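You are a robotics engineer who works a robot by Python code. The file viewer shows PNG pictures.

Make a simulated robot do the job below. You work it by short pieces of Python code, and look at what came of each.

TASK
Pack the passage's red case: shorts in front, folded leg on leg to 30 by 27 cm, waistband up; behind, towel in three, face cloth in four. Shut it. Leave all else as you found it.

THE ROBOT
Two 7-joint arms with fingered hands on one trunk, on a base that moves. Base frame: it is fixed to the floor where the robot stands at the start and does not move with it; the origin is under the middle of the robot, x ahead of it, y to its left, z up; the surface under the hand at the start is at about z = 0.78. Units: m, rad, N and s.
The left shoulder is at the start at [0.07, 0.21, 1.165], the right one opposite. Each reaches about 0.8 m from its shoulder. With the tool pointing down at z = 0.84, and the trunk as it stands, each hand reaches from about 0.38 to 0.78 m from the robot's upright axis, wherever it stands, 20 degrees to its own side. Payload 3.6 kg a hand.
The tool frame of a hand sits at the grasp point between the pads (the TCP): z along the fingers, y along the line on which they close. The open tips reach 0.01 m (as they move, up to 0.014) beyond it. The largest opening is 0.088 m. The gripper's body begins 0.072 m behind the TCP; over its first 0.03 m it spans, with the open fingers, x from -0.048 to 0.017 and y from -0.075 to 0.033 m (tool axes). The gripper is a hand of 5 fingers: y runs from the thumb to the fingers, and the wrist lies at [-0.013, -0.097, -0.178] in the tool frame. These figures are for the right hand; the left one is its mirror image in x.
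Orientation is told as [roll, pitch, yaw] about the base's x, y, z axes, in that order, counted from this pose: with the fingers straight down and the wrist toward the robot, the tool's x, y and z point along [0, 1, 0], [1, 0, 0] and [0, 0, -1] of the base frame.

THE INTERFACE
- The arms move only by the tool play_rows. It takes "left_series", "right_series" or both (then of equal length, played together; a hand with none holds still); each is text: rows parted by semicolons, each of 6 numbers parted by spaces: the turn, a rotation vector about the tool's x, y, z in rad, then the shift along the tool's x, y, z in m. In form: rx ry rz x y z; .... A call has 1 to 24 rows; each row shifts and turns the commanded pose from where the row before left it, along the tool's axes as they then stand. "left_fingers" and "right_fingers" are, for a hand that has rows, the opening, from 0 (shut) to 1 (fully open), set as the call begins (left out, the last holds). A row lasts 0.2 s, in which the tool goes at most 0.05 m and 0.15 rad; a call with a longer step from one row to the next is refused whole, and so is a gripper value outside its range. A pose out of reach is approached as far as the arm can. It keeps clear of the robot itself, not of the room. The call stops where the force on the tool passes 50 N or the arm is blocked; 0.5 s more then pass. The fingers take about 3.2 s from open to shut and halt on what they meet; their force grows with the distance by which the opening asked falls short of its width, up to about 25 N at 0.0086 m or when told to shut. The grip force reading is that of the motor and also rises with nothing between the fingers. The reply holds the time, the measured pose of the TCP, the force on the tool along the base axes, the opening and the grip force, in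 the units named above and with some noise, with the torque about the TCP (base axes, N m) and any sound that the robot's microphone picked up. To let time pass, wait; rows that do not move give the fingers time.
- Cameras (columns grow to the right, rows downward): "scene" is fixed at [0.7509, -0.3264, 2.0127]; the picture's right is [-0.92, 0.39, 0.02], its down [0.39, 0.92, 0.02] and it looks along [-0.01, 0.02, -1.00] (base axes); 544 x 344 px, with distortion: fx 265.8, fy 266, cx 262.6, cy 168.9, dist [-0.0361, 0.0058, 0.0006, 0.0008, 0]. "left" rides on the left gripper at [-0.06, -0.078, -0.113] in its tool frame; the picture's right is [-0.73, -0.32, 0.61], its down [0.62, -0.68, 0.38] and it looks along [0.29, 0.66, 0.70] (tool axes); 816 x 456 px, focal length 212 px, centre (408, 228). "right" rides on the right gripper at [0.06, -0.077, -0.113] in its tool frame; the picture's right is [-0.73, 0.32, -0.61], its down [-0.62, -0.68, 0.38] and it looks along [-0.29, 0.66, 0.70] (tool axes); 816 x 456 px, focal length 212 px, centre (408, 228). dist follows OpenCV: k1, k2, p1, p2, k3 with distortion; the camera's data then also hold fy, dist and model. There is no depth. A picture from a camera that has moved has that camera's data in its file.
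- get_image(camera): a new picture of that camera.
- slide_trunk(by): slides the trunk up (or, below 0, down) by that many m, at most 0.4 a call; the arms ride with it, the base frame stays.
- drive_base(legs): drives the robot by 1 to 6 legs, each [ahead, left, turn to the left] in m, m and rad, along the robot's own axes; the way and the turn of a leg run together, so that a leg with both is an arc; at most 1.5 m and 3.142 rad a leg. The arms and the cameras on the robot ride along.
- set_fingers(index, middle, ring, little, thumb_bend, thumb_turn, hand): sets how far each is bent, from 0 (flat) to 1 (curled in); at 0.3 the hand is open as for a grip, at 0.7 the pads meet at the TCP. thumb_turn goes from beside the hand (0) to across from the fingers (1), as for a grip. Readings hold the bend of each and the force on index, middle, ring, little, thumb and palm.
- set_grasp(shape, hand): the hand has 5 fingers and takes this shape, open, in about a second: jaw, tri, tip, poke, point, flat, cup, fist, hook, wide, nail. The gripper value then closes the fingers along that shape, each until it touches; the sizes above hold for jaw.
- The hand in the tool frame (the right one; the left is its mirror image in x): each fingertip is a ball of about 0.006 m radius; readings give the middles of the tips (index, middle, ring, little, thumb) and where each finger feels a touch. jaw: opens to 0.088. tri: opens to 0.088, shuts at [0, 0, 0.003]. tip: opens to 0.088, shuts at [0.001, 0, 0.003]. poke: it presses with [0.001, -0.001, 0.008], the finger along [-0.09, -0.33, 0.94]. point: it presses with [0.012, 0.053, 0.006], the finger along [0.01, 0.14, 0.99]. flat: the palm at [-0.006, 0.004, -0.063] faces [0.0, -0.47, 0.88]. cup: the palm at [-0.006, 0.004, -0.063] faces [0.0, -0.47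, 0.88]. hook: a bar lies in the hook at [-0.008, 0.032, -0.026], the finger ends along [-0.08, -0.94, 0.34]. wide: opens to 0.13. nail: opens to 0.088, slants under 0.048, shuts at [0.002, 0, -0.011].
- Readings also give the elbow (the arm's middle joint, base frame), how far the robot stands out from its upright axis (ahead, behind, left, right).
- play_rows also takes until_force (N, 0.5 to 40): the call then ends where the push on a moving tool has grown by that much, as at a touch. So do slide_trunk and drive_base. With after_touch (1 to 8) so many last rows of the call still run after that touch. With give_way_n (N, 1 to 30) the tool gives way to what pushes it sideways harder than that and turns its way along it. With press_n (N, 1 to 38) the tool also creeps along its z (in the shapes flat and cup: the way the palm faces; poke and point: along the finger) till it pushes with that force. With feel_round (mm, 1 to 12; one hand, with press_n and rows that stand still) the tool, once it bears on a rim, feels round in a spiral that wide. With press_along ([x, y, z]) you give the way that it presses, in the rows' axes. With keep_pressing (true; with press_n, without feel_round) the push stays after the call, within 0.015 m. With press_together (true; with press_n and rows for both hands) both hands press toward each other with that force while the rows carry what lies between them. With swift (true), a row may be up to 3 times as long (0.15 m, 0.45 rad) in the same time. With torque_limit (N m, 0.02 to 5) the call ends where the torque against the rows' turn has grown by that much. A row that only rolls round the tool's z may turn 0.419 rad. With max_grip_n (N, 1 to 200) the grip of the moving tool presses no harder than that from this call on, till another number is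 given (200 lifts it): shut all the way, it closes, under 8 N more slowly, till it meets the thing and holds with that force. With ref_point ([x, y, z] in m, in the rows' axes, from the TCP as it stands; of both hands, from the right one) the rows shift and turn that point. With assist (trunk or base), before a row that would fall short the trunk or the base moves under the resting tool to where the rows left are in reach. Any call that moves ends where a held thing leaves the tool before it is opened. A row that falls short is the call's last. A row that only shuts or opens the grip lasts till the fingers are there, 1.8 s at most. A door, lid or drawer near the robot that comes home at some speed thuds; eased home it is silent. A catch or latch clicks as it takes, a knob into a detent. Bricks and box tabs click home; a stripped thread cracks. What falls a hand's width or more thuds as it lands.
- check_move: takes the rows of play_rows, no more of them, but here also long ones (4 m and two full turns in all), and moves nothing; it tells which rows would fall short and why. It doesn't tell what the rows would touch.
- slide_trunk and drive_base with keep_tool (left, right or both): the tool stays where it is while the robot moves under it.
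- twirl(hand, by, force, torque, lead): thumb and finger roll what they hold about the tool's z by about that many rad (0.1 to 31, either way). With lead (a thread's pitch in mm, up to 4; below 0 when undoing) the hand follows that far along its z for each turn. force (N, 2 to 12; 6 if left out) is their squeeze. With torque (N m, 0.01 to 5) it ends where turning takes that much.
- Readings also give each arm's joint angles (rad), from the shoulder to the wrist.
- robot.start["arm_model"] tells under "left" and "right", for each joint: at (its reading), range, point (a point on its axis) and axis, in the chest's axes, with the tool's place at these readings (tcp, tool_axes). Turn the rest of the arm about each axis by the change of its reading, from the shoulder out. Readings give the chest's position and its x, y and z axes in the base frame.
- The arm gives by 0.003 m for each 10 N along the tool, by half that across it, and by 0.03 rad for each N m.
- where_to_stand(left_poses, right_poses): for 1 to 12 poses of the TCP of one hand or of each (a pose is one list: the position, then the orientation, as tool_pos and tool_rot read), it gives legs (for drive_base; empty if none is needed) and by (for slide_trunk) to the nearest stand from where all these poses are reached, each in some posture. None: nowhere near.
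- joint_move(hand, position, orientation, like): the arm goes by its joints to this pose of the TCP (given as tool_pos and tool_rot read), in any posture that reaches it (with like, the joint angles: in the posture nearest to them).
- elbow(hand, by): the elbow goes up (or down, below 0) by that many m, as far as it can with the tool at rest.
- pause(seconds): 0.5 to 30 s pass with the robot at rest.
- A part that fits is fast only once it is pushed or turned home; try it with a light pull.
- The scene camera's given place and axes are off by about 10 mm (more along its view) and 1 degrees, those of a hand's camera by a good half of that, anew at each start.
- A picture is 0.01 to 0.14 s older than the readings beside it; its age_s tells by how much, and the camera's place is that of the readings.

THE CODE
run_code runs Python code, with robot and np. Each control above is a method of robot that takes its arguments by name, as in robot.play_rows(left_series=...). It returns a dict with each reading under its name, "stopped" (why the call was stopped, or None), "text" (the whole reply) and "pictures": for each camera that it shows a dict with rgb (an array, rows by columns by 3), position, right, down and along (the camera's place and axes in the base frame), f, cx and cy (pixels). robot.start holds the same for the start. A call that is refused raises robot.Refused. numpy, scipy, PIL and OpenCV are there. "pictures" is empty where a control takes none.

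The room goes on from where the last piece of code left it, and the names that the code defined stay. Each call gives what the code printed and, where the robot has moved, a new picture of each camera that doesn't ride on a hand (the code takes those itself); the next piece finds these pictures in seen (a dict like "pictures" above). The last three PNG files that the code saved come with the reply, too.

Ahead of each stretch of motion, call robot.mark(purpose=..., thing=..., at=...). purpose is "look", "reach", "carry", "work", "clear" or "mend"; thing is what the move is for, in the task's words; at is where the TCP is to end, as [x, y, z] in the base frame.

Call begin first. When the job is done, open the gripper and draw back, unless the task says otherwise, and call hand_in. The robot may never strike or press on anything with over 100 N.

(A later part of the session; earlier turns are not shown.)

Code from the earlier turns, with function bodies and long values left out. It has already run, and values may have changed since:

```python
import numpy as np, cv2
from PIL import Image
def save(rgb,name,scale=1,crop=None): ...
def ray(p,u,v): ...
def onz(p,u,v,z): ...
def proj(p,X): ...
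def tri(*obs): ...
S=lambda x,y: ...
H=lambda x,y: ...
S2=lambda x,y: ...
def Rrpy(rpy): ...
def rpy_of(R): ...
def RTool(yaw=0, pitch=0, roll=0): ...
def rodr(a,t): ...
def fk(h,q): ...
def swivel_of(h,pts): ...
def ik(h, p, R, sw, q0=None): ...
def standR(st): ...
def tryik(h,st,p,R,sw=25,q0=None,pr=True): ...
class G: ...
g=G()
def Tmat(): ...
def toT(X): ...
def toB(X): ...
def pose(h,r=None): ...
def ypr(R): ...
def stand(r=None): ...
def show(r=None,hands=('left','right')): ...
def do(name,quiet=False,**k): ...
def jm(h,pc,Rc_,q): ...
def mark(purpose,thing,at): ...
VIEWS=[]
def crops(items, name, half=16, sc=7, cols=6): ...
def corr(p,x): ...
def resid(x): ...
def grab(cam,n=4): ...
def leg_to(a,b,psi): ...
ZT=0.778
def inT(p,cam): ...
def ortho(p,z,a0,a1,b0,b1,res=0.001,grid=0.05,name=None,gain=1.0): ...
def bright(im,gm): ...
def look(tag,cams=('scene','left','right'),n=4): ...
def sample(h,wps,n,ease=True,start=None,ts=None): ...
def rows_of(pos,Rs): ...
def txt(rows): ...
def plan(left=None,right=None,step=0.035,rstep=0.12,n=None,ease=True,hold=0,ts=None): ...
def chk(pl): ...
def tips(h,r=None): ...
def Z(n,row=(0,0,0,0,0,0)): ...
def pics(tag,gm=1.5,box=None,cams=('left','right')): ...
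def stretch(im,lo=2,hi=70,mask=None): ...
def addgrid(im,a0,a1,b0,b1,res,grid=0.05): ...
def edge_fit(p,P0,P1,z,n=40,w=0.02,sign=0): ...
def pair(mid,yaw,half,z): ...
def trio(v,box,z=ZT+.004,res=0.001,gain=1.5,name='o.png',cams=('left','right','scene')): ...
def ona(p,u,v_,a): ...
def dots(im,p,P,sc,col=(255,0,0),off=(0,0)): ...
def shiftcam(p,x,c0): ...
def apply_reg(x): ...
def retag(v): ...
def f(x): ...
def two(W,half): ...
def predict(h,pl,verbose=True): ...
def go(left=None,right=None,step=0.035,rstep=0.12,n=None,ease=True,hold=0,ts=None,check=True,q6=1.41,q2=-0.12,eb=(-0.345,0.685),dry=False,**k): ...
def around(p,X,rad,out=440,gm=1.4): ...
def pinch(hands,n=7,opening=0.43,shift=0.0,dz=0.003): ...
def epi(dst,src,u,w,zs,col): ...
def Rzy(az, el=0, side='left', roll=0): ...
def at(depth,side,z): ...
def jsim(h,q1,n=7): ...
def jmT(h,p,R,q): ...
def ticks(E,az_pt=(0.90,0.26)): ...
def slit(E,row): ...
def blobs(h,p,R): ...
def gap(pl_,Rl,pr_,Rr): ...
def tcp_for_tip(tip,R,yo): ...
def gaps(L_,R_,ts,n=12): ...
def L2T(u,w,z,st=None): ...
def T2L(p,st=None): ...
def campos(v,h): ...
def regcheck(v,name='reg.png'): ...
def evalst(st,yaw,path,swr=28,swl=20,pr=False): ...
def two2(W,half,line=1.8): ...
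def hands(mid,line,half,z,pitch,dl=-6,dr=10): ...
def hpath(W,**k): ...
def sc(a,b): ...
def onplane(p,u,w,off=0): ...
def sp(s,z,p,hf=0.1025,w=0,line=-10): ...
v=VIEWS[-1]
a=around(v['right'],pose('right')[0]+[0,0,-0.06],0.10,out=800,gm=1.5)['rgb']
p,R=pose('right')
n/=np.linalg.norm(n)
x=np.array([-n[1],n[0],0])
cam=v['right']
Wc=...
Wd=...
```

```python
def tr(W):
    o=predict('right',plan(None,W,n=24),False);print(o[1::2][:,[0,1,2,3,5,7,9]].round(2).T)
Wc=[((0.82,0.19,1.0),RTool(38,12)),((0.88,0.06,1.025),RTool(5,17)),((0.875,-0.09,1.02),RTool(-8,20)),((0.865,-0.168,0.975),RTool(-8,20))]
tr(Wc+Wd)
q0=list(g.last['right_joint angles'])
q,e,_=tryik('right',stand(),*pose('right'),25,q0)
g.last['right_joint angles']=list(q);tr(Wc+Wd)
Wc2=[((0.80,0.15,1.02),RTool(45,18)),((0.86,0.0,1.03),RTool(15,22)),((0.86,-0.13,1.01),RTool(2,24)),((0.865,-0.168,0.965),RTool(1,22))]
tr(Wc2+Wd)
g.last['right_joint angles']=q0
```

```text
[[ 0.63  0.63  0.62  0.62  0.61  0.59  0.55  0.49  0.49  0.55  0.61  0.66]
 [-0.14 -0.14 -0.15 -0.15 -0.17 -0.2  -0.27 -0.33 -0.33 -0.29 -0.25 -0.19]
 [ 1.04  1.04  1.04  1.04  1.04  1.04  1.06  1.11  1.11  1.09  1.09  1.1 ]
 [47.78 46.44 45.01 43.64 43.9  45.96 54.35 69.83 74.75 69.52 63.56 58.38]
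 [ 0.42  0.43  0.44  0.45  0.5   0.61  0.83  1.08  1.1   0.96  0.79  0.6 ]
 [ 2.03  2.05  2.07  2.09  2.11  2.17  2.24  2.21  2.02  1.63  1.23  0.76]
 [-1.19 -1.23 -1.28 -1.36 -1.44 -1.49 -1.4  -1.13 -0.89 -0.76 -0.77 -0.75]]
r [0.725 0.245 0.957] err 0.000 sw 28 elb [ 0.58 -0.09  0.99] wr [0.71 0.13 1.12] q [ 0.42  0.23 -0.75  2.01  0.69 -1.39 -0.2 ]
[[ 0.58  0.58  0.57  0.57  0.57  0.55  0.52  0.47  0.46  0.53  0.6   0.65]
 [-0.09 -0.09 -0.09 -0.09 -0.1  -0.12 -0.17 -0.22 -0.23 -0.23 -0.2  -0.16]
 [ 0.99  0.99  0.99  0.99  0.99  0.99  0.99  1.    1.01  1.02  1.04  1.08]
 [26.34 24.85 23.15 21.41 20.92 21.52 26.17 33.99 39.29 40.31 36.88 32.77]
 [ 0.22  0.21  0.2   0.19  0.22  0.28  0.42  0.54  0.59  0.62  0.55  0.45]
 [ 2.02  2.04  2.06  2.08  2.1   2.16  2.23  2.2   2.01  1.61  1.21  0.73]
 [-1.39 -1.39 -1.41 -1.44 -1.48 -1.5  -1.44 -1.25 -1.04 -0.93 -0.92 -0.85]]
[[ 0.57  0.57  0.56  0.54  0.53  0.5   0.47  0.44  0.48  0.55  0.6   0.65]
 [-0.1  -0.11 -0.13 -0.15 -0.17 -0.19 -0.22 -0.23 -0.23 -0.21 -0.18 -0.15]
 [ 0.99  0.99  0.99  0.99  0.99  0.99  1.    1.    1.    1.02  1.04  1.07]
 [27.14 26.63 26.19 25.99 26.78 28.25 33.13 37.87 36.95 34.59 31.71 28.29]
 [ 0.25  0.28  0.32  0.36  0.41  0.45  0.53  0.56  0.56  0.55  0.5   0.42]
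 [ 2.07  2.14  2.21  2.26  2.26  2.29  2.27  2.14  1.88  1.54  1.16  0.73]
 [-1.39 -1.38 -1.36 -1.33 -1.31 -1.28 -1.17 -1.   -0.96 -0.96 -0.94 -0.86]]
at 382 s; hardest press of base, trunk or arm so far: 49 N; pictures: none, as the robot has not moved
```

```python
go(right=[((0.80,0.15,1.02),RTool(45,23))],eb=(-0.27,0.685))
q,e,P=tryik('right',stand(),*pose('right'),25,g.last['right_joint angles'])
r=do('elbow',hand='right',by=float(P[3][2]-toT(g.last['right_elbow'])[2]))
Wc3=[((0.85,0.0,1.03),RTool(15,25)),((0.85,-0.13,1.01),RTool(2,25)),((0.865,-0.168,0.96),RTool(1,22))]
tr(Wc3+Wd)
go(right=Wc3,eb=(-0.275,0.685))
v=pics('fc16',1.5,(0.6,1.15,-0.42,0.05),cams=('right',))
```

```text
pred r q6 max 1.16 q2 min 0.46 q4 2.06..2.28 elb b -0.22..-0.15 zmin 1.04 sw end 49 q end [ 0.44  0.66 -0.72  2.28  0.45 -1.04  0.45]
check: every row is in reach
t 383.6 stopped: None stand [0.332 0.134 8.019 1.261]
  l [0.8738 0.4244 0.8993] [ 6.  10.   0.2] F [ 0.1  0.2 -0.5] w 0.0365 gf 0.1 ff [0.0, 0.0, 0.1, 0.1, 0.1, 0.1] 
     elb [0.464 0.482 0.999] sw 32 q [ 0.31  0.42 -0.35  1.73  0.21 -1.09  0.39]
  r [0.8008 0.1493 1.0189] [44.8 22.7  0.4] F [-0.3  0.2  0.1] w 0.0 gf 25.0 ff [0.0, 0.0, 0.0, 0.0, 0.1, 0.0] 
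     elb [ 0.577 -0.217  1.039] sw 48 q [ 0.44  0.66 -0.72  2.27  0.46 -1.05  0.44]
  > right joints allow a turn about the tool's z of: [0.524, -4.887] | hardest press of base, trunk or arm so far: 49 N | stops so far: 1
r [0.801 0.149 1.019] err 0.000 sw 25 elb [ 0.53 -0.14  0.98] wr [0.7  0.03 1.15] q [ 0.22  0.35 -0.42  2.26  0.47 -1.21  0.06]
t 384.9 stopped: None stand [0.331 0.134 8.019 1.261]
  l [0.8737 0.4245 0.8993] [ 6.  10.   0.1] F [ 0.1  0.  -0.3] w 0.0365 gf 0.0 ff [0.0, 0.0, 0.0, 0.0, 0.0, 0.0] 
     elb [0.464 0.482 0.999] sw 32 q [ 0.31  0.42 -0.35  1.73  0.21 -1.09  0.39]
  r [0.8008 0.1494 1.0194] [45.  23.   0.2] F [-0.8 -0.3  0.4] w 0.0 gf 24.7 ff [0.0, 0.1, 0.0, 0.0, 0.1, 0.0] 
     elb [ 0.528 -0.148  0.982] sw 26 q [ 0.22  0.36 -0.42  2.27  0.46 -1.21  0.07]
  > hardest press of base, trunk or arm so far: 49 N | stops so far: 1
[[ 0.52  0.52  0.51  0.49  0.47  0.44  0.43  0.46  0.52  0.57  0.61  0.65]
 [-0.15 -0.16 -0.17 -0.18 -0.2  -0.22 -0.23 -0.23 -0.21 -0.2  -0.18 -0.16]
 [ 0.98  0.98  0.98  0.98  0.99  0.99  1.    1.    1.01  1.02  1.04  1.07]
 [25.83 25.95 26.06 26.17 29.81 33.35 37.17 36.59 34.7  32.56 30.17 27.58]
 [ 0.37  0.39  0.4   0.42  0.47  0.51  0.54  0.55  0.55  0.52  0.48  0.42]
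 [ 2.28  2.3   2.31  2.34  2.34  2.3   2.16  1.96  1.68  1.4   1.09  0.76]
 [-1.22 -1.22 -1.23 -1.23 -1.19 -1.11 -0.99 -0.96 -0.97 -0.97 -0.94 -0.88]]
 pred r q6 max 1.23 q2 min 0.37 q4 2.10..2.34 elb b -0.23..-0.15 zmin 0.98 sw end 37 q end [-0.18  0.53  0.25  2.1   0.4  -0.95  0.23]
check: every row is in reach
t 388.9 stopped: None stand [0.331 0.133 8.019 1.261]
  l [0.8736 0.424  0.8995] [ 6.  10.   0.2] F [-0.4  0.1 -0.4] w 0.0365 gf 0.1 ff [0.1, 0.0, 0.1, 0.0, 0.0, 0.0] 
     elb [0.464 0.482 0.999] sw 32 q [ 0.31  0.42 -0.35  1.73  0.21 -1.09  0.39]
  r [ 0.8642 -0.1684  0.959 ] [ 0.9 21.8  0.3] F [-0.1  0.4  0. ] w 0.0 gf 24.9 ff [0.0, 0.0, 0.0, 0.0, 0.0, 0.1] 
     elb [ 0.431 -0.23   1.001] sw 38 q [-0.18  0.54  0.25  2.1   0.4  -0.95  0.24]
  > right joints allow a turn about the tool's z of: [1.222, -4.189] | hardest press of base, trunk or arm so far: 49 N | stops so far: 1
at 390 s; hardest press of base, trunk or arm so far: 49 N; pictures: scene, r.png, o.png
```

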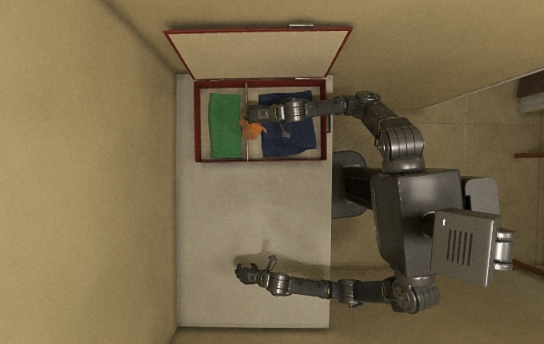

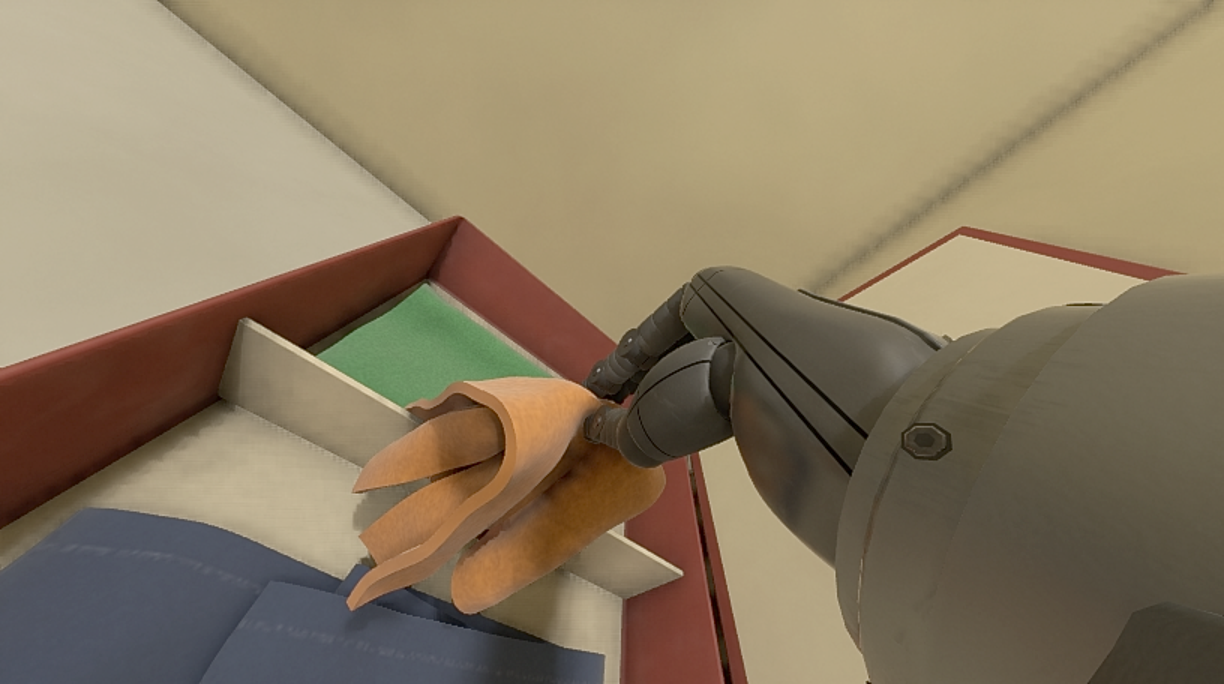

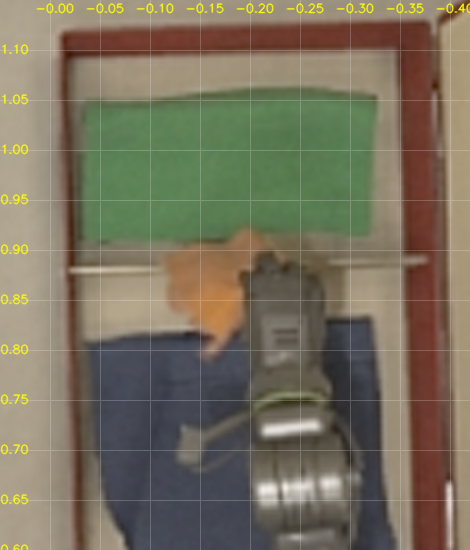

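```python
v=VIEWS[-1]
a=around(v['right'],pose('right')[0]+[0,0.01,-0.07],0.11,out=800,gm=1.5)['rgb']
b=ortho(v['scene'],0.88,0.76,0.96,-0.28,-0.06,res=0.00025,gain=1.5)
Image.fromarray(np.hstack([a,b[:800]])).save('t.png')
print('divider top', onz(v['right'],*H(245,320),0.86),onz(v['right'],*H(683,573),0.86), 'foot',onz(v['right'],*H(220,398),0.787),onz(v['right'],*H(623,597),0.787))
print('far left rim',onz(v['right'],*H(460,216),0.878))
```

```text
divider top [ 0.8698 -0.0224  0.86  ] [ 0.8828 -0.3423  0.86  ] foot [ 0.8712 -0.0214  0.787 ] [ 0.8854 -0.346   0.787 ]
far left rim [ 1.0768 -0.0115  0.878 ]
at 390 s; hardest press of base, trunk or arm so far: 49 N; pictures: t.png
```

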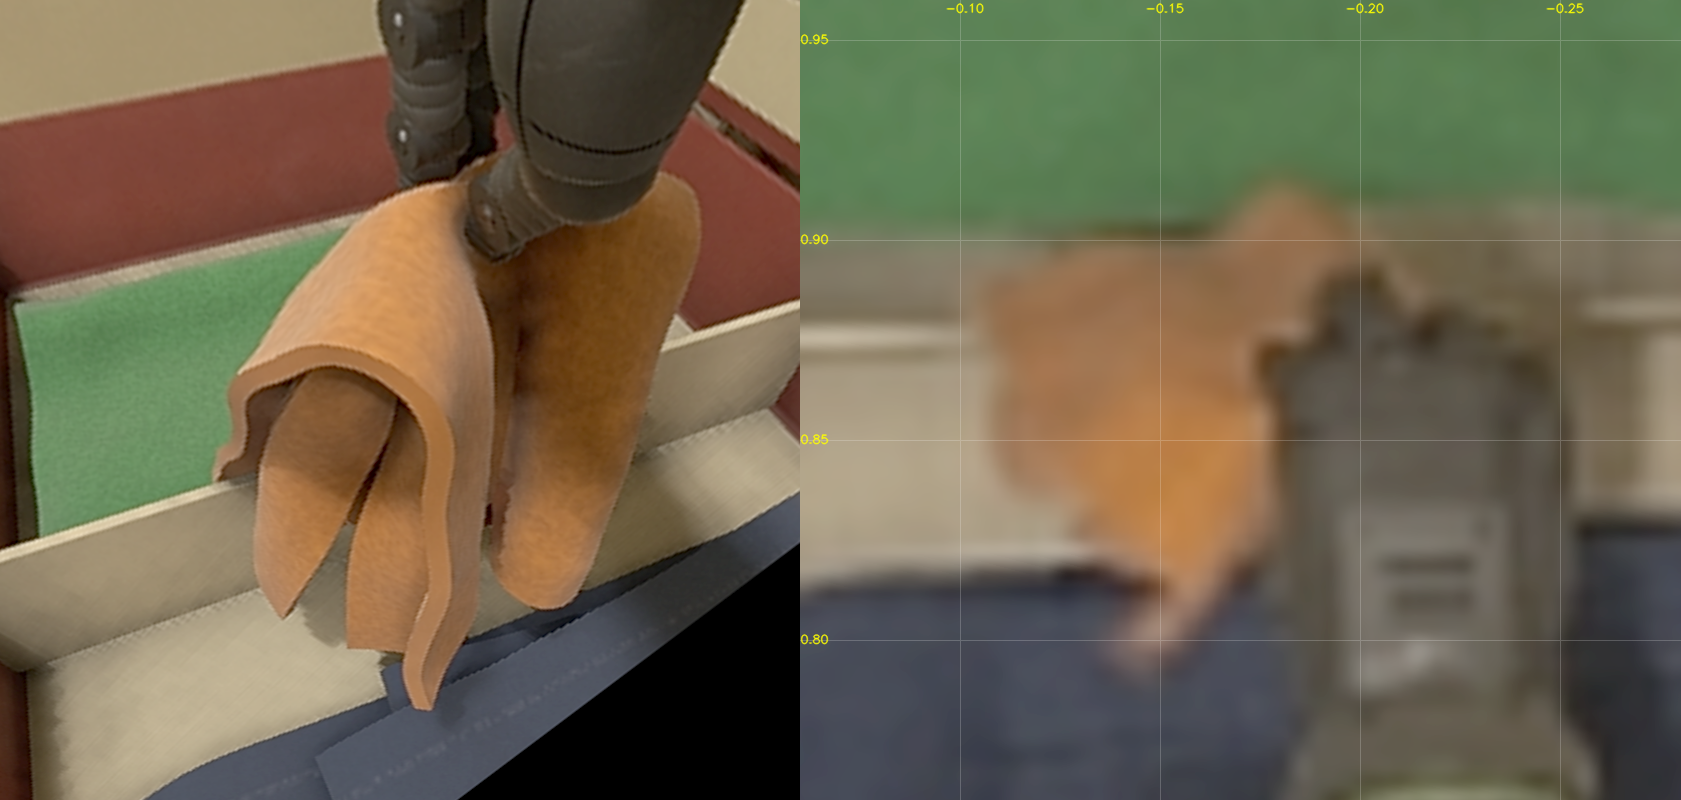

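```python
go(right=[((0.852,-0.168,0.99),RTool(1,22)),((0.822,-0.168,0.985),RTool(1,20)),((0.822,-0.168,0.948),RTool(1,17)),((0.865,-0.168,0.915),RTool(1,16)),((0.915,-0.168,0.893),RTool(1,14))],n=14,eb=(-0.275,0.685))
v=pics('fc17',1.5,(0.6,1.15,-0.42,0.05),cams=('right',))
a=around(v['right'],pose('right')[0]+[-0.03,0.01,-0.04],0.11,out=800,gm=1.5)['rgb'];Image.fromarray(a).save('t.png')
```

```text
pred r q6 max 1.07 q2 min 0.53 q4 1.75..2.27 elb b -0.24..-0.22 zmin 1.00 sw end 36 q end [ 0.04  0.53  0.08  1.75  0.4  -0.92  0.18]
check: every row is in reach
t 393.2 stopped: None stand [0.331 0.133 8.019 1.261]
  l [0.8737 0.424  0.8994] [ 6.  10.   0.2] F [-0.   0.1 -0.1] w 0.0365 gf 0.0 ff [0.1, 0.0, 0.0, 0.0, 0.0, 0.0] 
     elb [0.464 0.482 0.999] sw 32 q [ 0.31  0.42 -0.35  1.73  0.21 -1.09  0.39]
  r [ 0.9151 -0.168   0.8938] [ 1.3 14.1 -0.4] F [-1.1 -0.2  0. ] w 0.0 gf 25.0 ff [0.0, 0.1, 0.0, 0.0, 0.0, 0.0] 
     elb [ 0.489 -0.215  0.999] sw 36 q [ 0.04  0.53  0.08  1.76  0.4  -0.92  0.18]
  > right joints allow a turn about the tool's z of: [1.571, -3.142] | hardest press of base, trunk or arm so far: 49 N | stops so far: 1
at 395 s; hardest press of base, trunk or arm so far: 49 N; pictures: scene, r.png, o.png, t.png
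```

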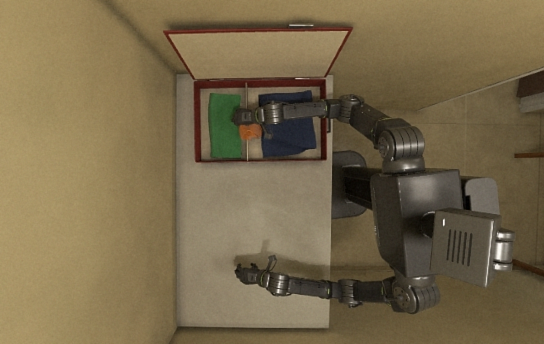

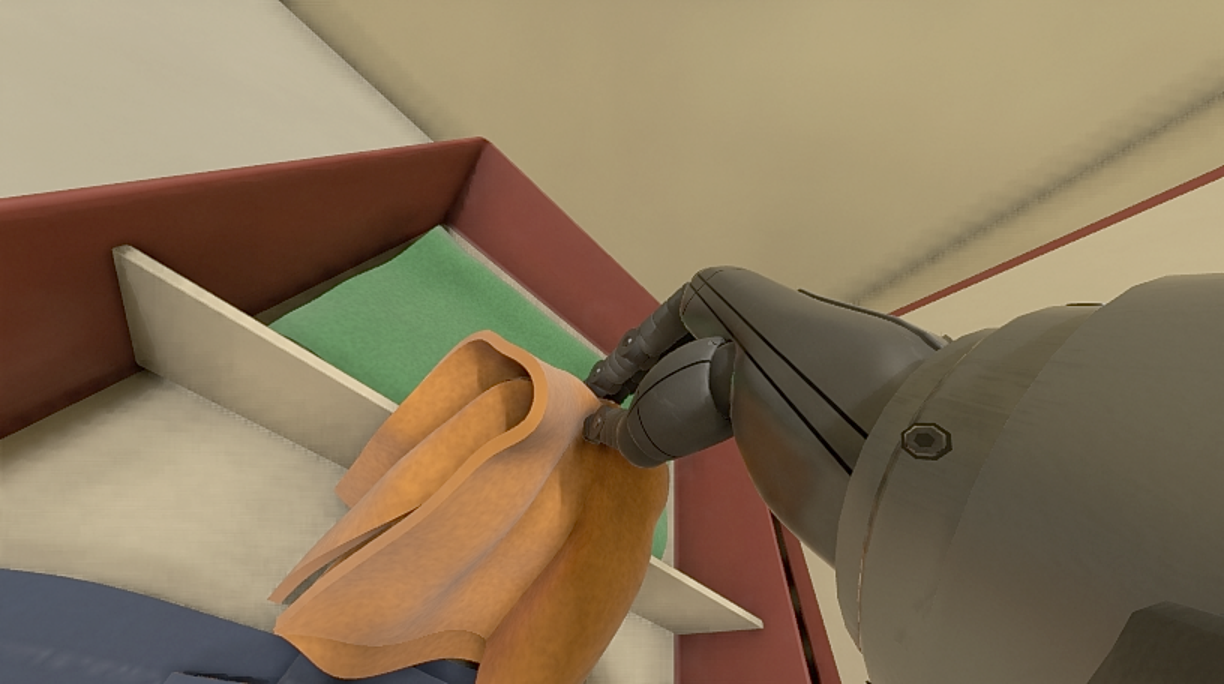

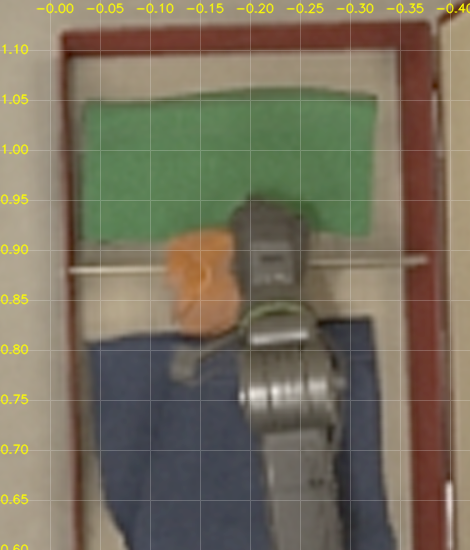

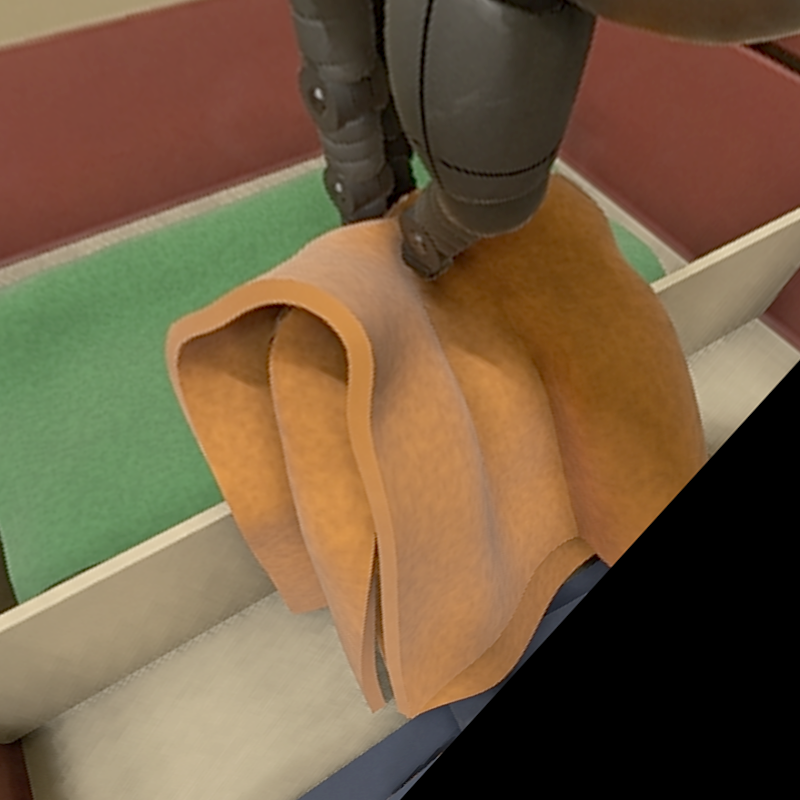

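```python
go(right=[((0.96,-0.168,0.878),RTool(1,10)),((1.0,-0.168,0.864),RTool(1,5)),((1.024,-0.168,0.85),RTool(1,0)),((1.032,-0.168,0.84),RTool(1,-2))],n=10,eb=(-0.275,0.685))
v=pics('fc18',1.5,(0.8,1.15,-0.42,0.05),cams=('right',))
a=around(v['right'],pose('right')[0]+[-0.05,0.01,-0.02],0.11,out=800,gm=1.5)['rgb'];Image.fromarray(a).save('t.png')
```

```text
pred r q6 max 0.94 q2 min 0.42 q4 0.76..1.71 elb b -0.21..-0.16 zmin 1.00 sw end 27 q end [ 0.73  0.42 -0.17  0.76  0.48 -0.89 -0.09]
check: every row is in reach
t 397.3 stopped: None stand [0.332 0.134 8.024 1.261]
  l [0.8736 0.424  0.8994] [ 6.  10.   0.2] F [ 0.1 -0.1 -0.1] w 0.0365 gf 0.0 ff [0.0, 0.0, 0.0, 0.0, 0.1, 0.0] 
     elb [0.463 0.482 0.999] sw 32 q [ 0.31  0.42 -0.35  1.73  0.21 -1.09  0.39]
  r [ 1.0327 -0.1684  0.8391] [ 1.  -2.1  0.1] F [-1.2 -0.6  0.4] w 0.0 gf 25.2 ff [0.0, 0.0, 0.0, 0.1, 0.0, 0.0] 
     elb [ 0.653 -0.155  1.071] sw 27 q [ 0.74  0.42 -0.17  0.75  0.48 -0.88 -0.09]
  > right joints allow a turn about the tool's z of: [1.047, -0.349] | hardest press of base, trunk or arm so far: 49 N | stops so far: 1
at 397 s; hardest press of base, trunk or arm so far: 49 N; pictures: scene, r.png, o.png, t.png
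```

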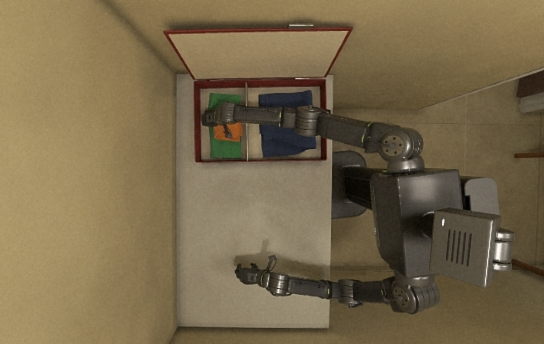

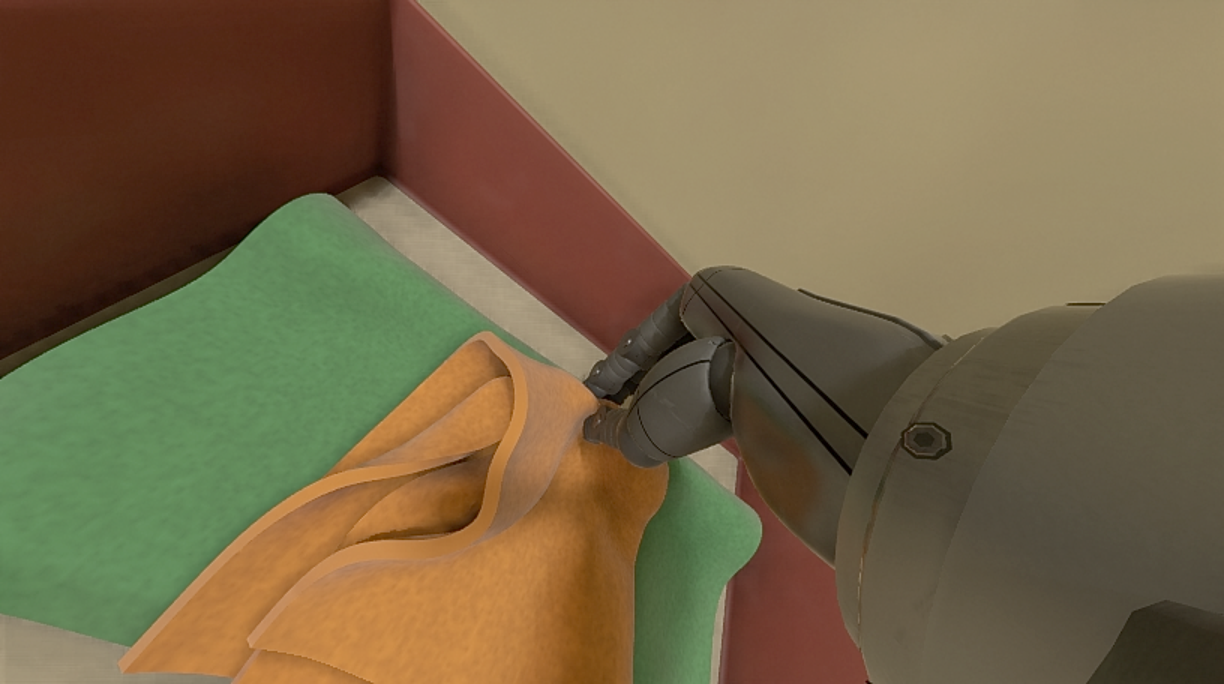

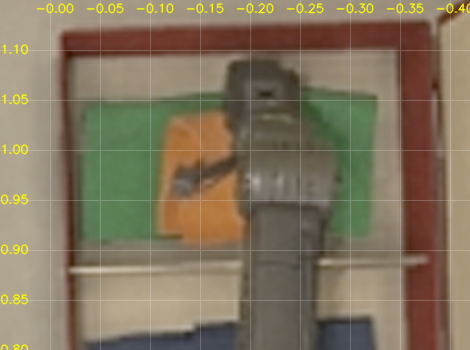

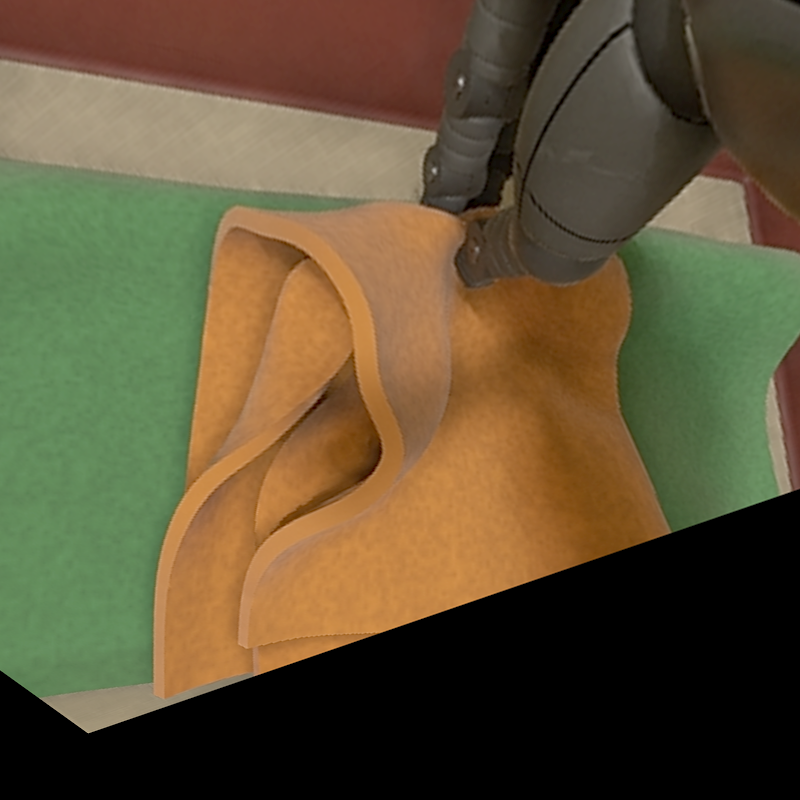

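```python
mark('clear','face cloth',(1.01,-0.17,0.93))
go(right=[((1.036,-0.168,0.832),RTool(1,-3))],n=3,eb=(-0.275,0.685))
go(right=[((1.042,-0.168,0.834),RTool(1,-2))],n=8,right_fingers=0.5,eb=(-0.275,0.685))
go(right=[((1.04,-0.168,0.875),RTool(1,0)),((1.01,-0.17,0.925),RTool(1,4))],n=6,eb=(-0.275,0.685))
v=pics('fc19',1.5,(0.8,1.15,-0.42,0.05),cams=('right',))
a=around(v['right'],(0.98,-0.17,0.825),0.11,out=800,gm=1.5)['rgb'];Image.fromarray(a).save('t.png')
```

```text
pred r q6 max 0.88 q2 min 0.40 q4 0.65..0.72 elb b -0.15..-0.15 zmin 1.07 sw end 26 q end [ 0.78  0.4  -0.17  0.65  0.48 -0.85 -0.13]
check: every row is in reach
t 398.4 stopped: None stand [0.332 0.134 8.019 1.261]
  l [0.8735 0.4241 0.8995] [ 6.  10.1  0.2] F [ 0.3  0.  -0.3] w 0.0365 gf 0.1 ff [0.0, 0.0, 0.0, 0.0, 0.0, 0.1] 
     elb [0.463 0.482 0.999] sw 32 q [ 0.31  0.42 -0.35  1.73  0.21 -1.09  0.39]
  r [ 1.0362 -0.1677  0.8328] [ 1.  -2.6  0.2] F [-1.3 -0.1  1.2] w 0.0 gf 24.9 ff [0.0, 0.1, 0.1, 0.0, 0.0, 0.1] 
     elb [ 0.661 -0.149  1.079] sw 26 q [ 0.78  0.4  -0.17  0.66  0.48 -0.85 -0.13]
  > right joints allow a turn about the tool's z of: [0.873, -0.175] | hardest press of base, trunk or arm so far: 49 N | stops so far: 1
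 pred r q6 max 0.85 q2 min 0.39 q4 0.61..0.66 elb b -0.15..-0.15 zmin 1.08 sw end 25 q end [ 0.81  0.39 -0.17  0.61  0.48 -0.82 -0.14]
check: every row is in reach
t 400.8 stopped: None stand [0.332 0.134 8.024 1.261]
  l [0.8737 0.424  0.8994] [ 6.  10.   0.2] F [ 0.1 -0.1 -0.1] w 0.0365 gf 0.1 ff [0.1, 0.0, 0.0, 0.0, 0.0, 0.1] 
     elb [0.463 0.482 0.999] sw 32 q [ 0.31  0.42 -0.35  1.73  0.21 -1.09  0.39]
  r [ 1.0421 -0.1673  0.834 ] [ 1.  -2.2 -0.3] F [-0.4 -0.5  0.3] w 0.0443 gf 0.1 ff [0.1, 0.0, 0.0, 0.0, 0.0, 0.1] 
     elb [ 0.666 -0.145  1.085] sw 25 q [ 0.81  0.39 -0.18  0.61  0.48 -0.82 -0.14]
  > right joints allow a turn about the tool's z of: [0.873, -0.175] | hardest press of base, trunk or arm so far: 49 N | stops so far: 1
 pred r q6 max 1.11 q2 min 0.41 q4 0.71..1.29 elb b -0.19..-0.15 zmin 1.05 sw end 30 q end [ 0.54  0.53 -0.09  1.29  0.47 -1.11  0.07]
check: every row is in reach
t 402.6 stopped: None stand [0.332 0.134 8.024 1.261]
  l [0.8739 0.424  0.8994] [ 6.  10.   0.2] F [ 0.2 -0.  -0.1] w 0.0365 gf 0.1 ff [0.0, 0.0, 0.0, 0.0, 0.0, 0.0] 
     elb [0.463 0.482 0.999] sw 32 q [ 0.31  0.42 -0.35  1.73  0.21 -1.09  0.39]
  r [ 1.009  -0.1705  0.9254] [0.8 4.  0. ] F [-0.4 -0.3 -0.3] w 0.0441 gf 0.0 ff [0.1, 0.0, 0.0, 0.0, 0.0, 0.0] 
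     elb [ 0.609 -0.193  1.047] sw 30 q [ 0.54  0.53 -0.09  1.3   0.47 -1.12  0.07]
  > right joints allow a turn about the tool's z of: [1.745, -1.047] | hardest press of base, trunk or arm so far: 49 N | stops so far: 1
at 403 s; hardest press of base, trunk or arm so far: 49 N; pictures: scene, r.png, o.png, t.png
```

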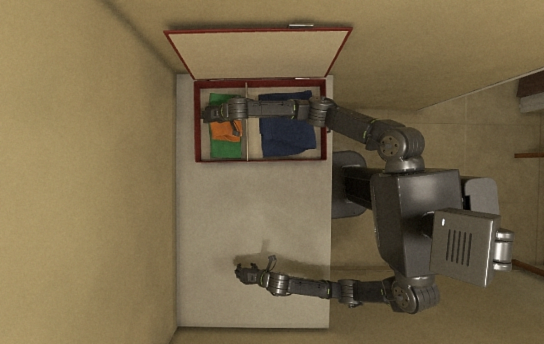

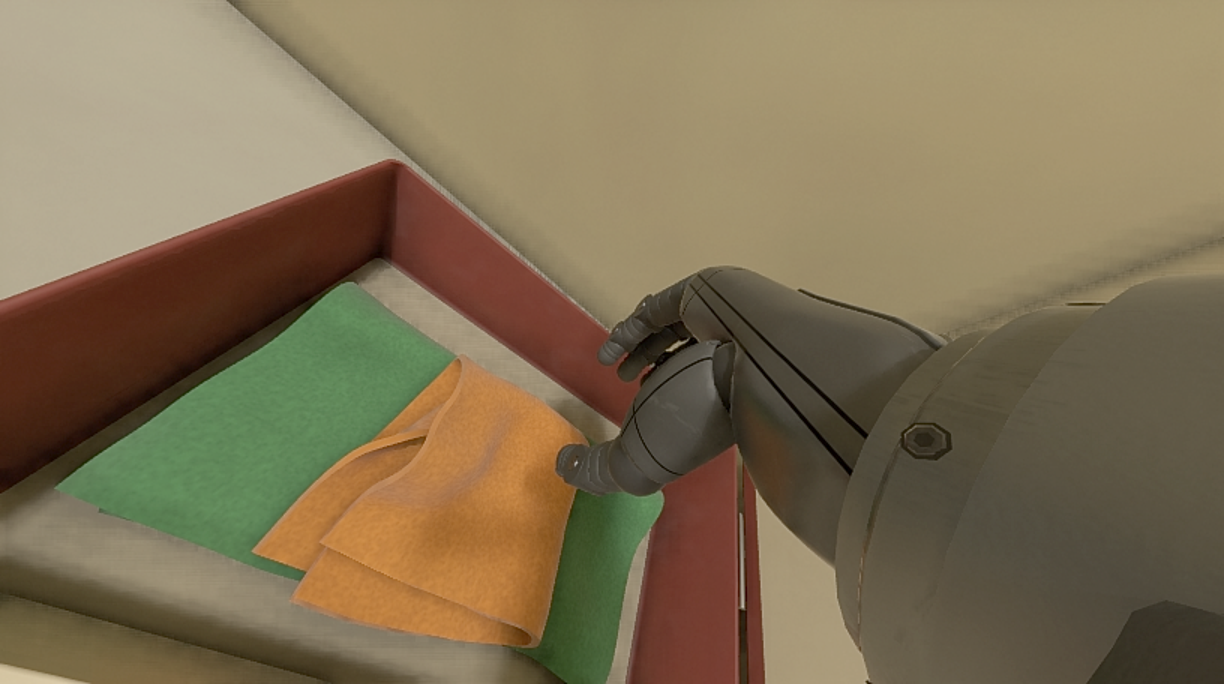

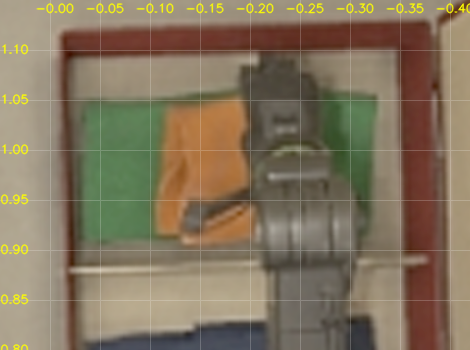

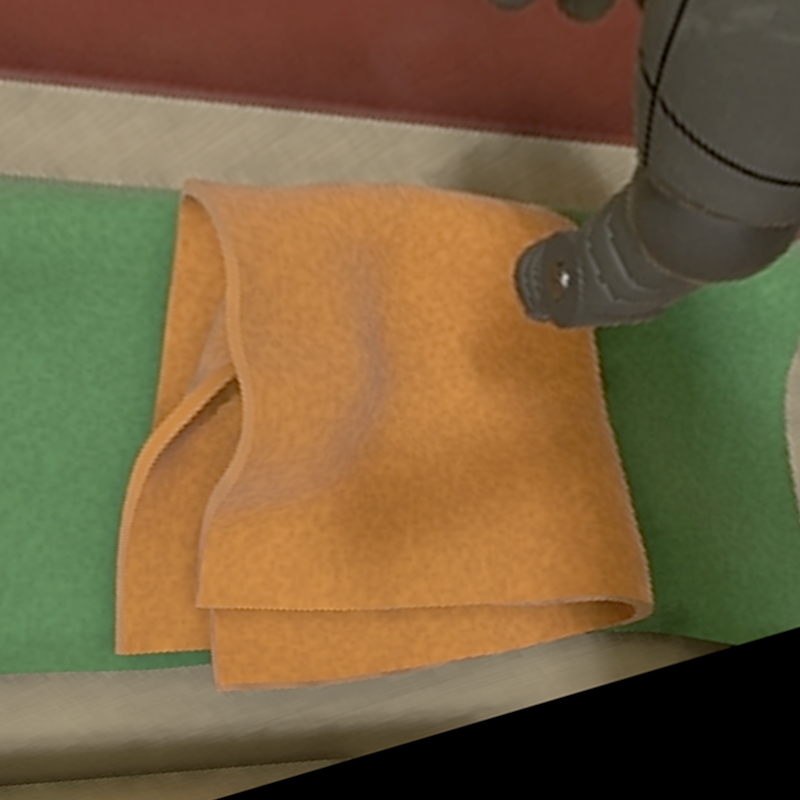

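```python
X=np.array([0.70,-0.40,1.215]);cands=[]
for i,v in enumerate(VIEWS):
    for c in ('left','right'):
        if c not in v: continue
        p=v[c];uv=np.ravel(proj(p,X))
        if (X-p['position'])@p['along']>0.05 and 0<uv[0]<816 and 0<uv[1]<456:
            hand=(uv[0]>400 and uv[1]>175) if c=='right' else (uv[0]<420 and uv[1]>160)
            if not hand: cands.append((i,c,v['tag'],np.linalg.norm(p['position']-X).round(2),p['position'].round(2),uv.round(0)))
for c in cands: print(c)
sel=sorted(cands,key=lambda c:c[3])[:7]
ims=[]
for c in sel:
    im=around(VIEWS[c[0]][c[1]],X,0.12,out=380,gm=1.4)['rgb'].copy();cv2.putText(im,'%d %s'%(c[0],c[1]),(5,20),0,0.6,(255,255,0),1);ims.append(im)
ims.append(around(VIEWS[-1]['scene'],X,0.12,out=380,gm=1.4)['rgb'])
while len(ims)%4: ims.append(ims[0]*0)
Image.fromarray(np.vstack([np.hstack(ims[i:i+4]) for i in range(0,len(ims),4)])).save('t.png')
sc_=grab('scene',12)['rgb'];Image.fromarray(bright(sc_[10:110,150:370],1.4)).resize((1540,700),Image.BICUBIC).save('o.png')
```

```text
(42, 'right', 'preLay2', np.float64(0.84), array([0.25, 0.3 , 1.33]), array([571., 145.]))
at 403 s; hardest press of base, trunk or arm so far: 49 N; pictures: t.png, o.png
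```

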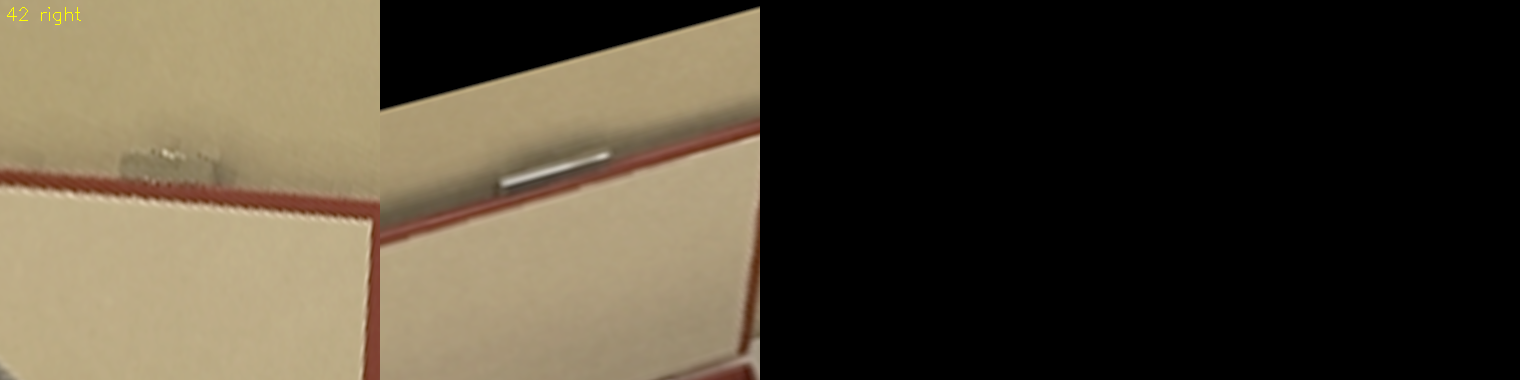

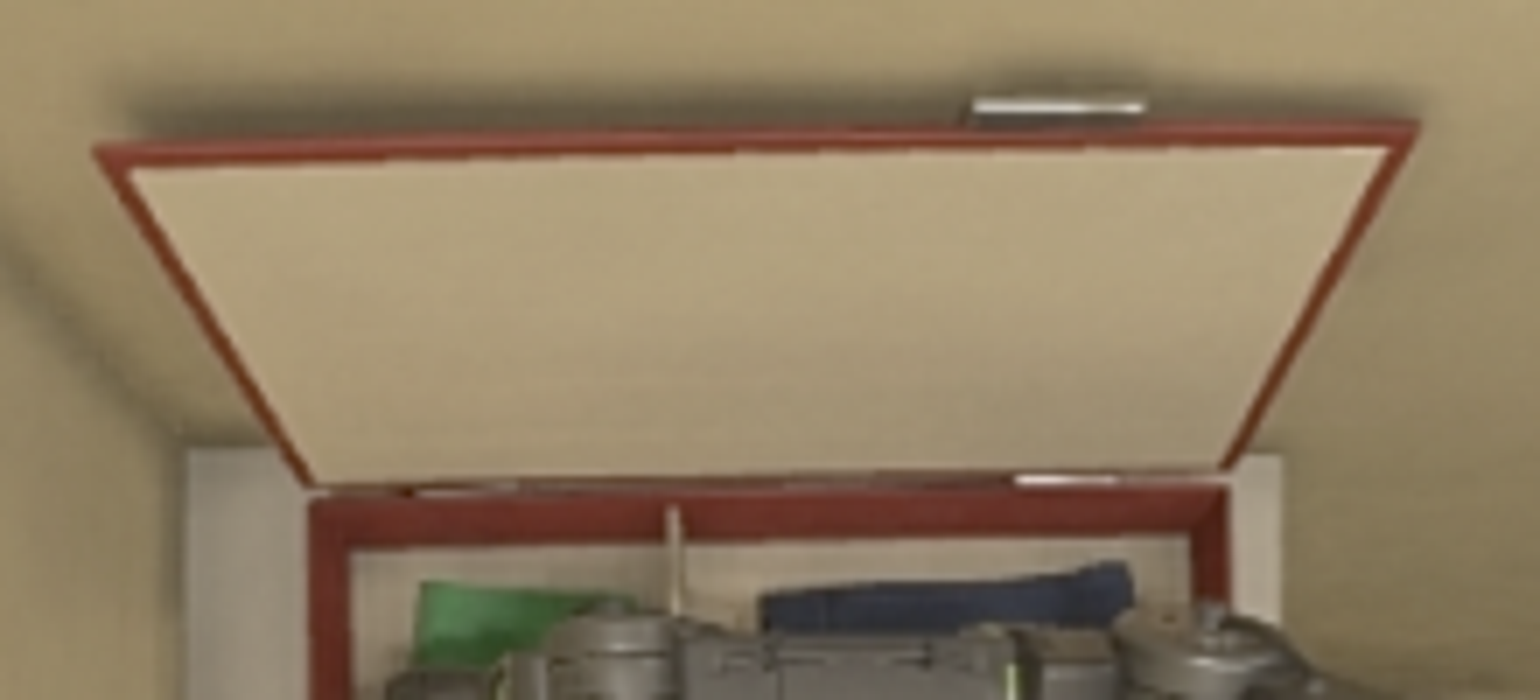

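```python
def V(tag): return [x for x in VIEWS if x['tag']==tag][-1]
scn=VIEWS[-1]['scene']
def SU(x,y): return (150+(x+0.5)/7-0.5,10+(y+0.5)/7-0.5)
print('far top corner',tri((V('fc16')['right'],*H(961,227)),(scn,*SU(93,147))),tri((V('fc5')['right'],*H(1143,114)),(scn,*SU(93,147))))
zt=1.216
for nm,pt,z in [('far top',(93,147),zt),('near top',(1422,122),zt),('far hinge',(308,492),0.882),('near hinge',(1226,472),0.882),('rim far right',(308,500),0.878),('rim near right',(1228,487),0.878),
                ('shelf far right',(190,449),ZT),('shelf near right',(1281,456),ZT),('hinge pin a',(1016,481),0.882),('hinge pin b',(1120,480),0.882)]:
    print(nm,onz(scn,*SU(*pt),z).round(3))
for z in (1.23,1.24,1.25): print('tab',z,onz(scn,*SU(974,104),z).round(3),onz(scn,*SU(1145,104),z).round(3))
# wall corner line seen by the hand cameras
def ray(p,u,w):
    d=p['along']+p['right']*(u-p['cx'])/p['f']+p['down']*(w-p['cy'])/p['f'];return d/np.linalg.norm(d)
for tag,pts in [('fc16',[(1205,5),(830,275)]),('fc17',[(1220,72),(880,290)]),('tlay2',[(940,3),(690,248)]),('fc8',[(1155,3),(860,290)]),('tlay4',[(1130,5),(775,268)])]:
    p=V(tag)['right'];print(tag,[ (p['position']+ray(p,*H(*q))*(1.204-p['position'][0])/ray(p,*H(*q))[0]).round(3) for q in pts],p['position'].round(2))
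o=V('preLay2')
cam=around(o['right'],(0.70,-0.40,1.215),0.08,out=700,gm=1.4);Image.fromarray(cam['rgb']).save('t.png')
g.cam=cam
```

```text
far top corner (array([ 1.1132, -0.3916,  1.2173]), [0.003, 0.003]) (array([ 1.1128, -0.3891,  1.2219]), [0.004, 0.004])
far top [ 1.112 -0.395  1.216]
near top [ 0.55  -0.414  1.216]
far hinge [ 1.104 -0.353  0.882]
near hinge [ 0.553 -0.374  0.882]
rim far right [ 1.105 -0.35   0.878]
rim near right [ 0.551 -0.366  0.878]
shelf far right [ 1.209 -0.413  0.778]
shelf near right [ 0.492 -0.419  0.778]
hinge pin a [ 0.679 -0.366  0.882]
hinge pin b [ 0.617 -0.367  0.882]
tab 1.23 [ 0.742 -0.41   1.23 ] [ 0.671 -0.411  1.23 ]
tab 1.24 [ 0.743 -0.405  1.24 ] [ 0.673 -0.406  1.24 ]
tab 1.25 [ 0.744 -0.399  1.25 ] [ 0.675 -0.401  1.25 ]
fc16 [array([ 1.204, -0.402,  1.481]), array([ 1.204, -0.4  ,  1.119])] [ 0.75 -0.12  1.04]
fc17 [array([ 1.204, -0.385,  1.282]), array([ 1.204, -0.407,  1.038])] [ 0.81 -0.12  0.99]
tlay2 [array([ 1.204, -0.4  ,  1.388]), array([ 1.204, -0.392,  1.047])] [ 0.82 -0.19  1.  ]
fc8 [array([ 1.204, -0.398,  2.37 ]), array([ 1.204, -0.395,  1.517])] [0.49 0.21 1.09]
tlay4 [array([ 1.204, -0.397,  1.245]), array([ 1.204, -0.401,  1.017])] [ 0.93 -0.19  1.02]
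at 403 s; hardest press of base, trunk or arm so far: 49 N; pictures: t.png
```

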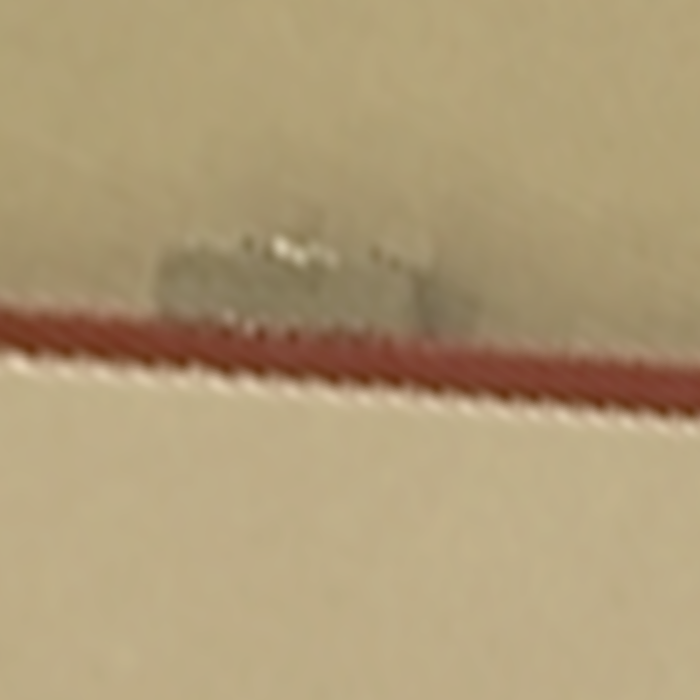

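```python
CY=np.radians(1.8);HA=np.array([np.cos(CY),np.sin(CY),0]);HB=np.array([-np.sin(CY),np.cos(CY),0]);UP=np.array([0,0,1.])
HG=np.array([0.707,-0.3645,0.882]);RT=0.357
def rad(th): return HB*np.cos(np.radians(th))+UP*np.sin(np.radians(th))
def nout(th): return -HB*np.sin(np.radians(th))+UP*np.cos(np.radians(th))
def Rlid(phi,beta):
    f,b_=np.radians(phi),np.radians(beta)
    y=-HB*np.cos(f)+UP*np.sin(f);z0=-HB*np.sin(f)-UP*np.cos(f);z=z0*np.cos(b_)+HA*np.sin(b_)
    return np.stack([np.cross(y,z),y,z],1)
print(HG+rad(97)*RT)
for st in [(0.15,0.04,-25,1.26),(0.17,0.06,-25,1.30),(0.20,0.10,-30,1.26)]:
    print(st);q=[1.0,0,-0.8,1.2,0.5,-0.3,0]
    for th,phi in [(97,42),(70,42),(40,46),(0,52)]:
        q,e,P=tryik('left',st,HG+rad(th)*(RT-0.012),Rlid(phi,28),45,q)
    tryik('right',st,L2T(0.36,-0.14,0.95,st),RTool(st[2]+10,25),25)
```

```text
[ 0.7084 -0.408   1.2363]
(0.15, 0.04, -25, 1.26)
l [ 0.708 -0.407  1.224] err 0.000 sw 45 elb [0.54 0.03 1.18] wr [ 0.63 -0.23  1.28] q [ 1.24 -0.09 -0.87  1.08  0.54 -0.57 -0.04]
l [ 0.703 -0.247  1.206] err 0.000 sw 45 elb [0.57 0.18 1.11] wr [ 0.63 -0.07  1.26] q [ 0.96  0.36 -0.75  1.77  0.61 -0.77 -0.02]
l [ 0.699 -0.1    1.104] err 0.000 sw 45 elb [0.48 0.32 1.04] wr [0.62 0.08 1.15] q [ 0.38  0.66 -0.41  2.05  0.92 -0.51 -0.41]
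l [ 0.696 -0.02   0.882] err 0.000 sw 45 elb [0.38 0.32 0.99] wr [0.62 0.17 0.91] q [-0.01  0.52 -0.27  1.5  -0.65  0.57  0.82]
r [ 0.417 -0.239  0.95 ] err 0.014 sw 25 elb [-0.02 -0.26  1.  ] wr [ 0.26 -0.21  1.06] q [-0.45  0.5  -0.38  2.49 -0.29 -0.89  0.6 ]
(0.17, 0.06, -25, 1.3)
l [ 0.708 -0.407  1.224] err 0.000 sw 45 elb [0.55 0.04 1.2 ] wr [ 0.63 -0.23  1.28] q [ 1.18 -0.14 -0.92  1.04  0.41 -0.5   0.06]
l [ 0.703 -0.247  1.206] err 0.000 sw 45 elb [0.57 0.19 1.13] wr [ 0.63 -0.07  1.26] q [ 0.9   0.32 -0.82  1.77  0.47 -0.72  0.06]
l [ 0.699 -0.1    1.104] err 0.000 sw 45 elb [0.49 0.33 1.07] wr [0.62 0.08 1.15] q [ 0.33  0.63 -0.51  2.03  0.76 -0.41 -0.34]
l [ 0.696 -0.02   0.882] err 0.000 sw 45 elb [0.4  0.33 1.02] wr [0.62 0.17 0.91] q [ 0.01  0.48 -0.39  1.38 -0.47  0.58  0.58]
r [ 0.437 -0.219  0.95 ] err 0.000 sw 25 elb [-0.01 -0.24  1.05] wr [ 0.28 -0.19  1.07] q [-0.49  0.51 -0.39  2.41 -0.35 -0.81  0.65]
(0.2, 0.1, -30, 1.26)
l [ 0.708 -0.407  1.224] err 0.000 sw 45 elb [0.58 0.04 1.18] wr [ 0.63 -0.23  1.28] q [ 1.25 -0.16 -0.89  1.05  0.31 -0.61  0.16]
l [ 0.703 -0.247  1.206] err 0.000 sw 45 elb [0.62 0.18 1.11] wr [ 0.63 -0.07  1.26] q [ 0.96  0.3  -0.8   1.83  0.37 -0.88  0.18]
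l [ 0.699 -0.1    1.104] err 0.000 sw 45 elb [0.55 0.34 1.03] wr [0.62 0.08 1.15] q [ 0.36  0.64 -0.52  2.19  0.42 -0.57  0.04]
l [ 0.696 -0.02   0.882] err 0.000 sw 45 elb [0.43 0.38 0.99] wr [0.62 0.17 0.91] q [-0.12  0.53 -0.36  1.67 -0.4   0.35  0.53]
r [ 0.442 -0.201  0.95 ] err 0.014 sw 25 elb [ 0.   -0.19  1.  ] wr [ 0.29 -0.16  1.06] q [-0.45  0.5  -0.38  2.49 -0.29 -0.89  0.6 ]
at 403 s; hardest press of base, trunk or arm so far: 49 N; pictures: none, as the robot has not moved
```

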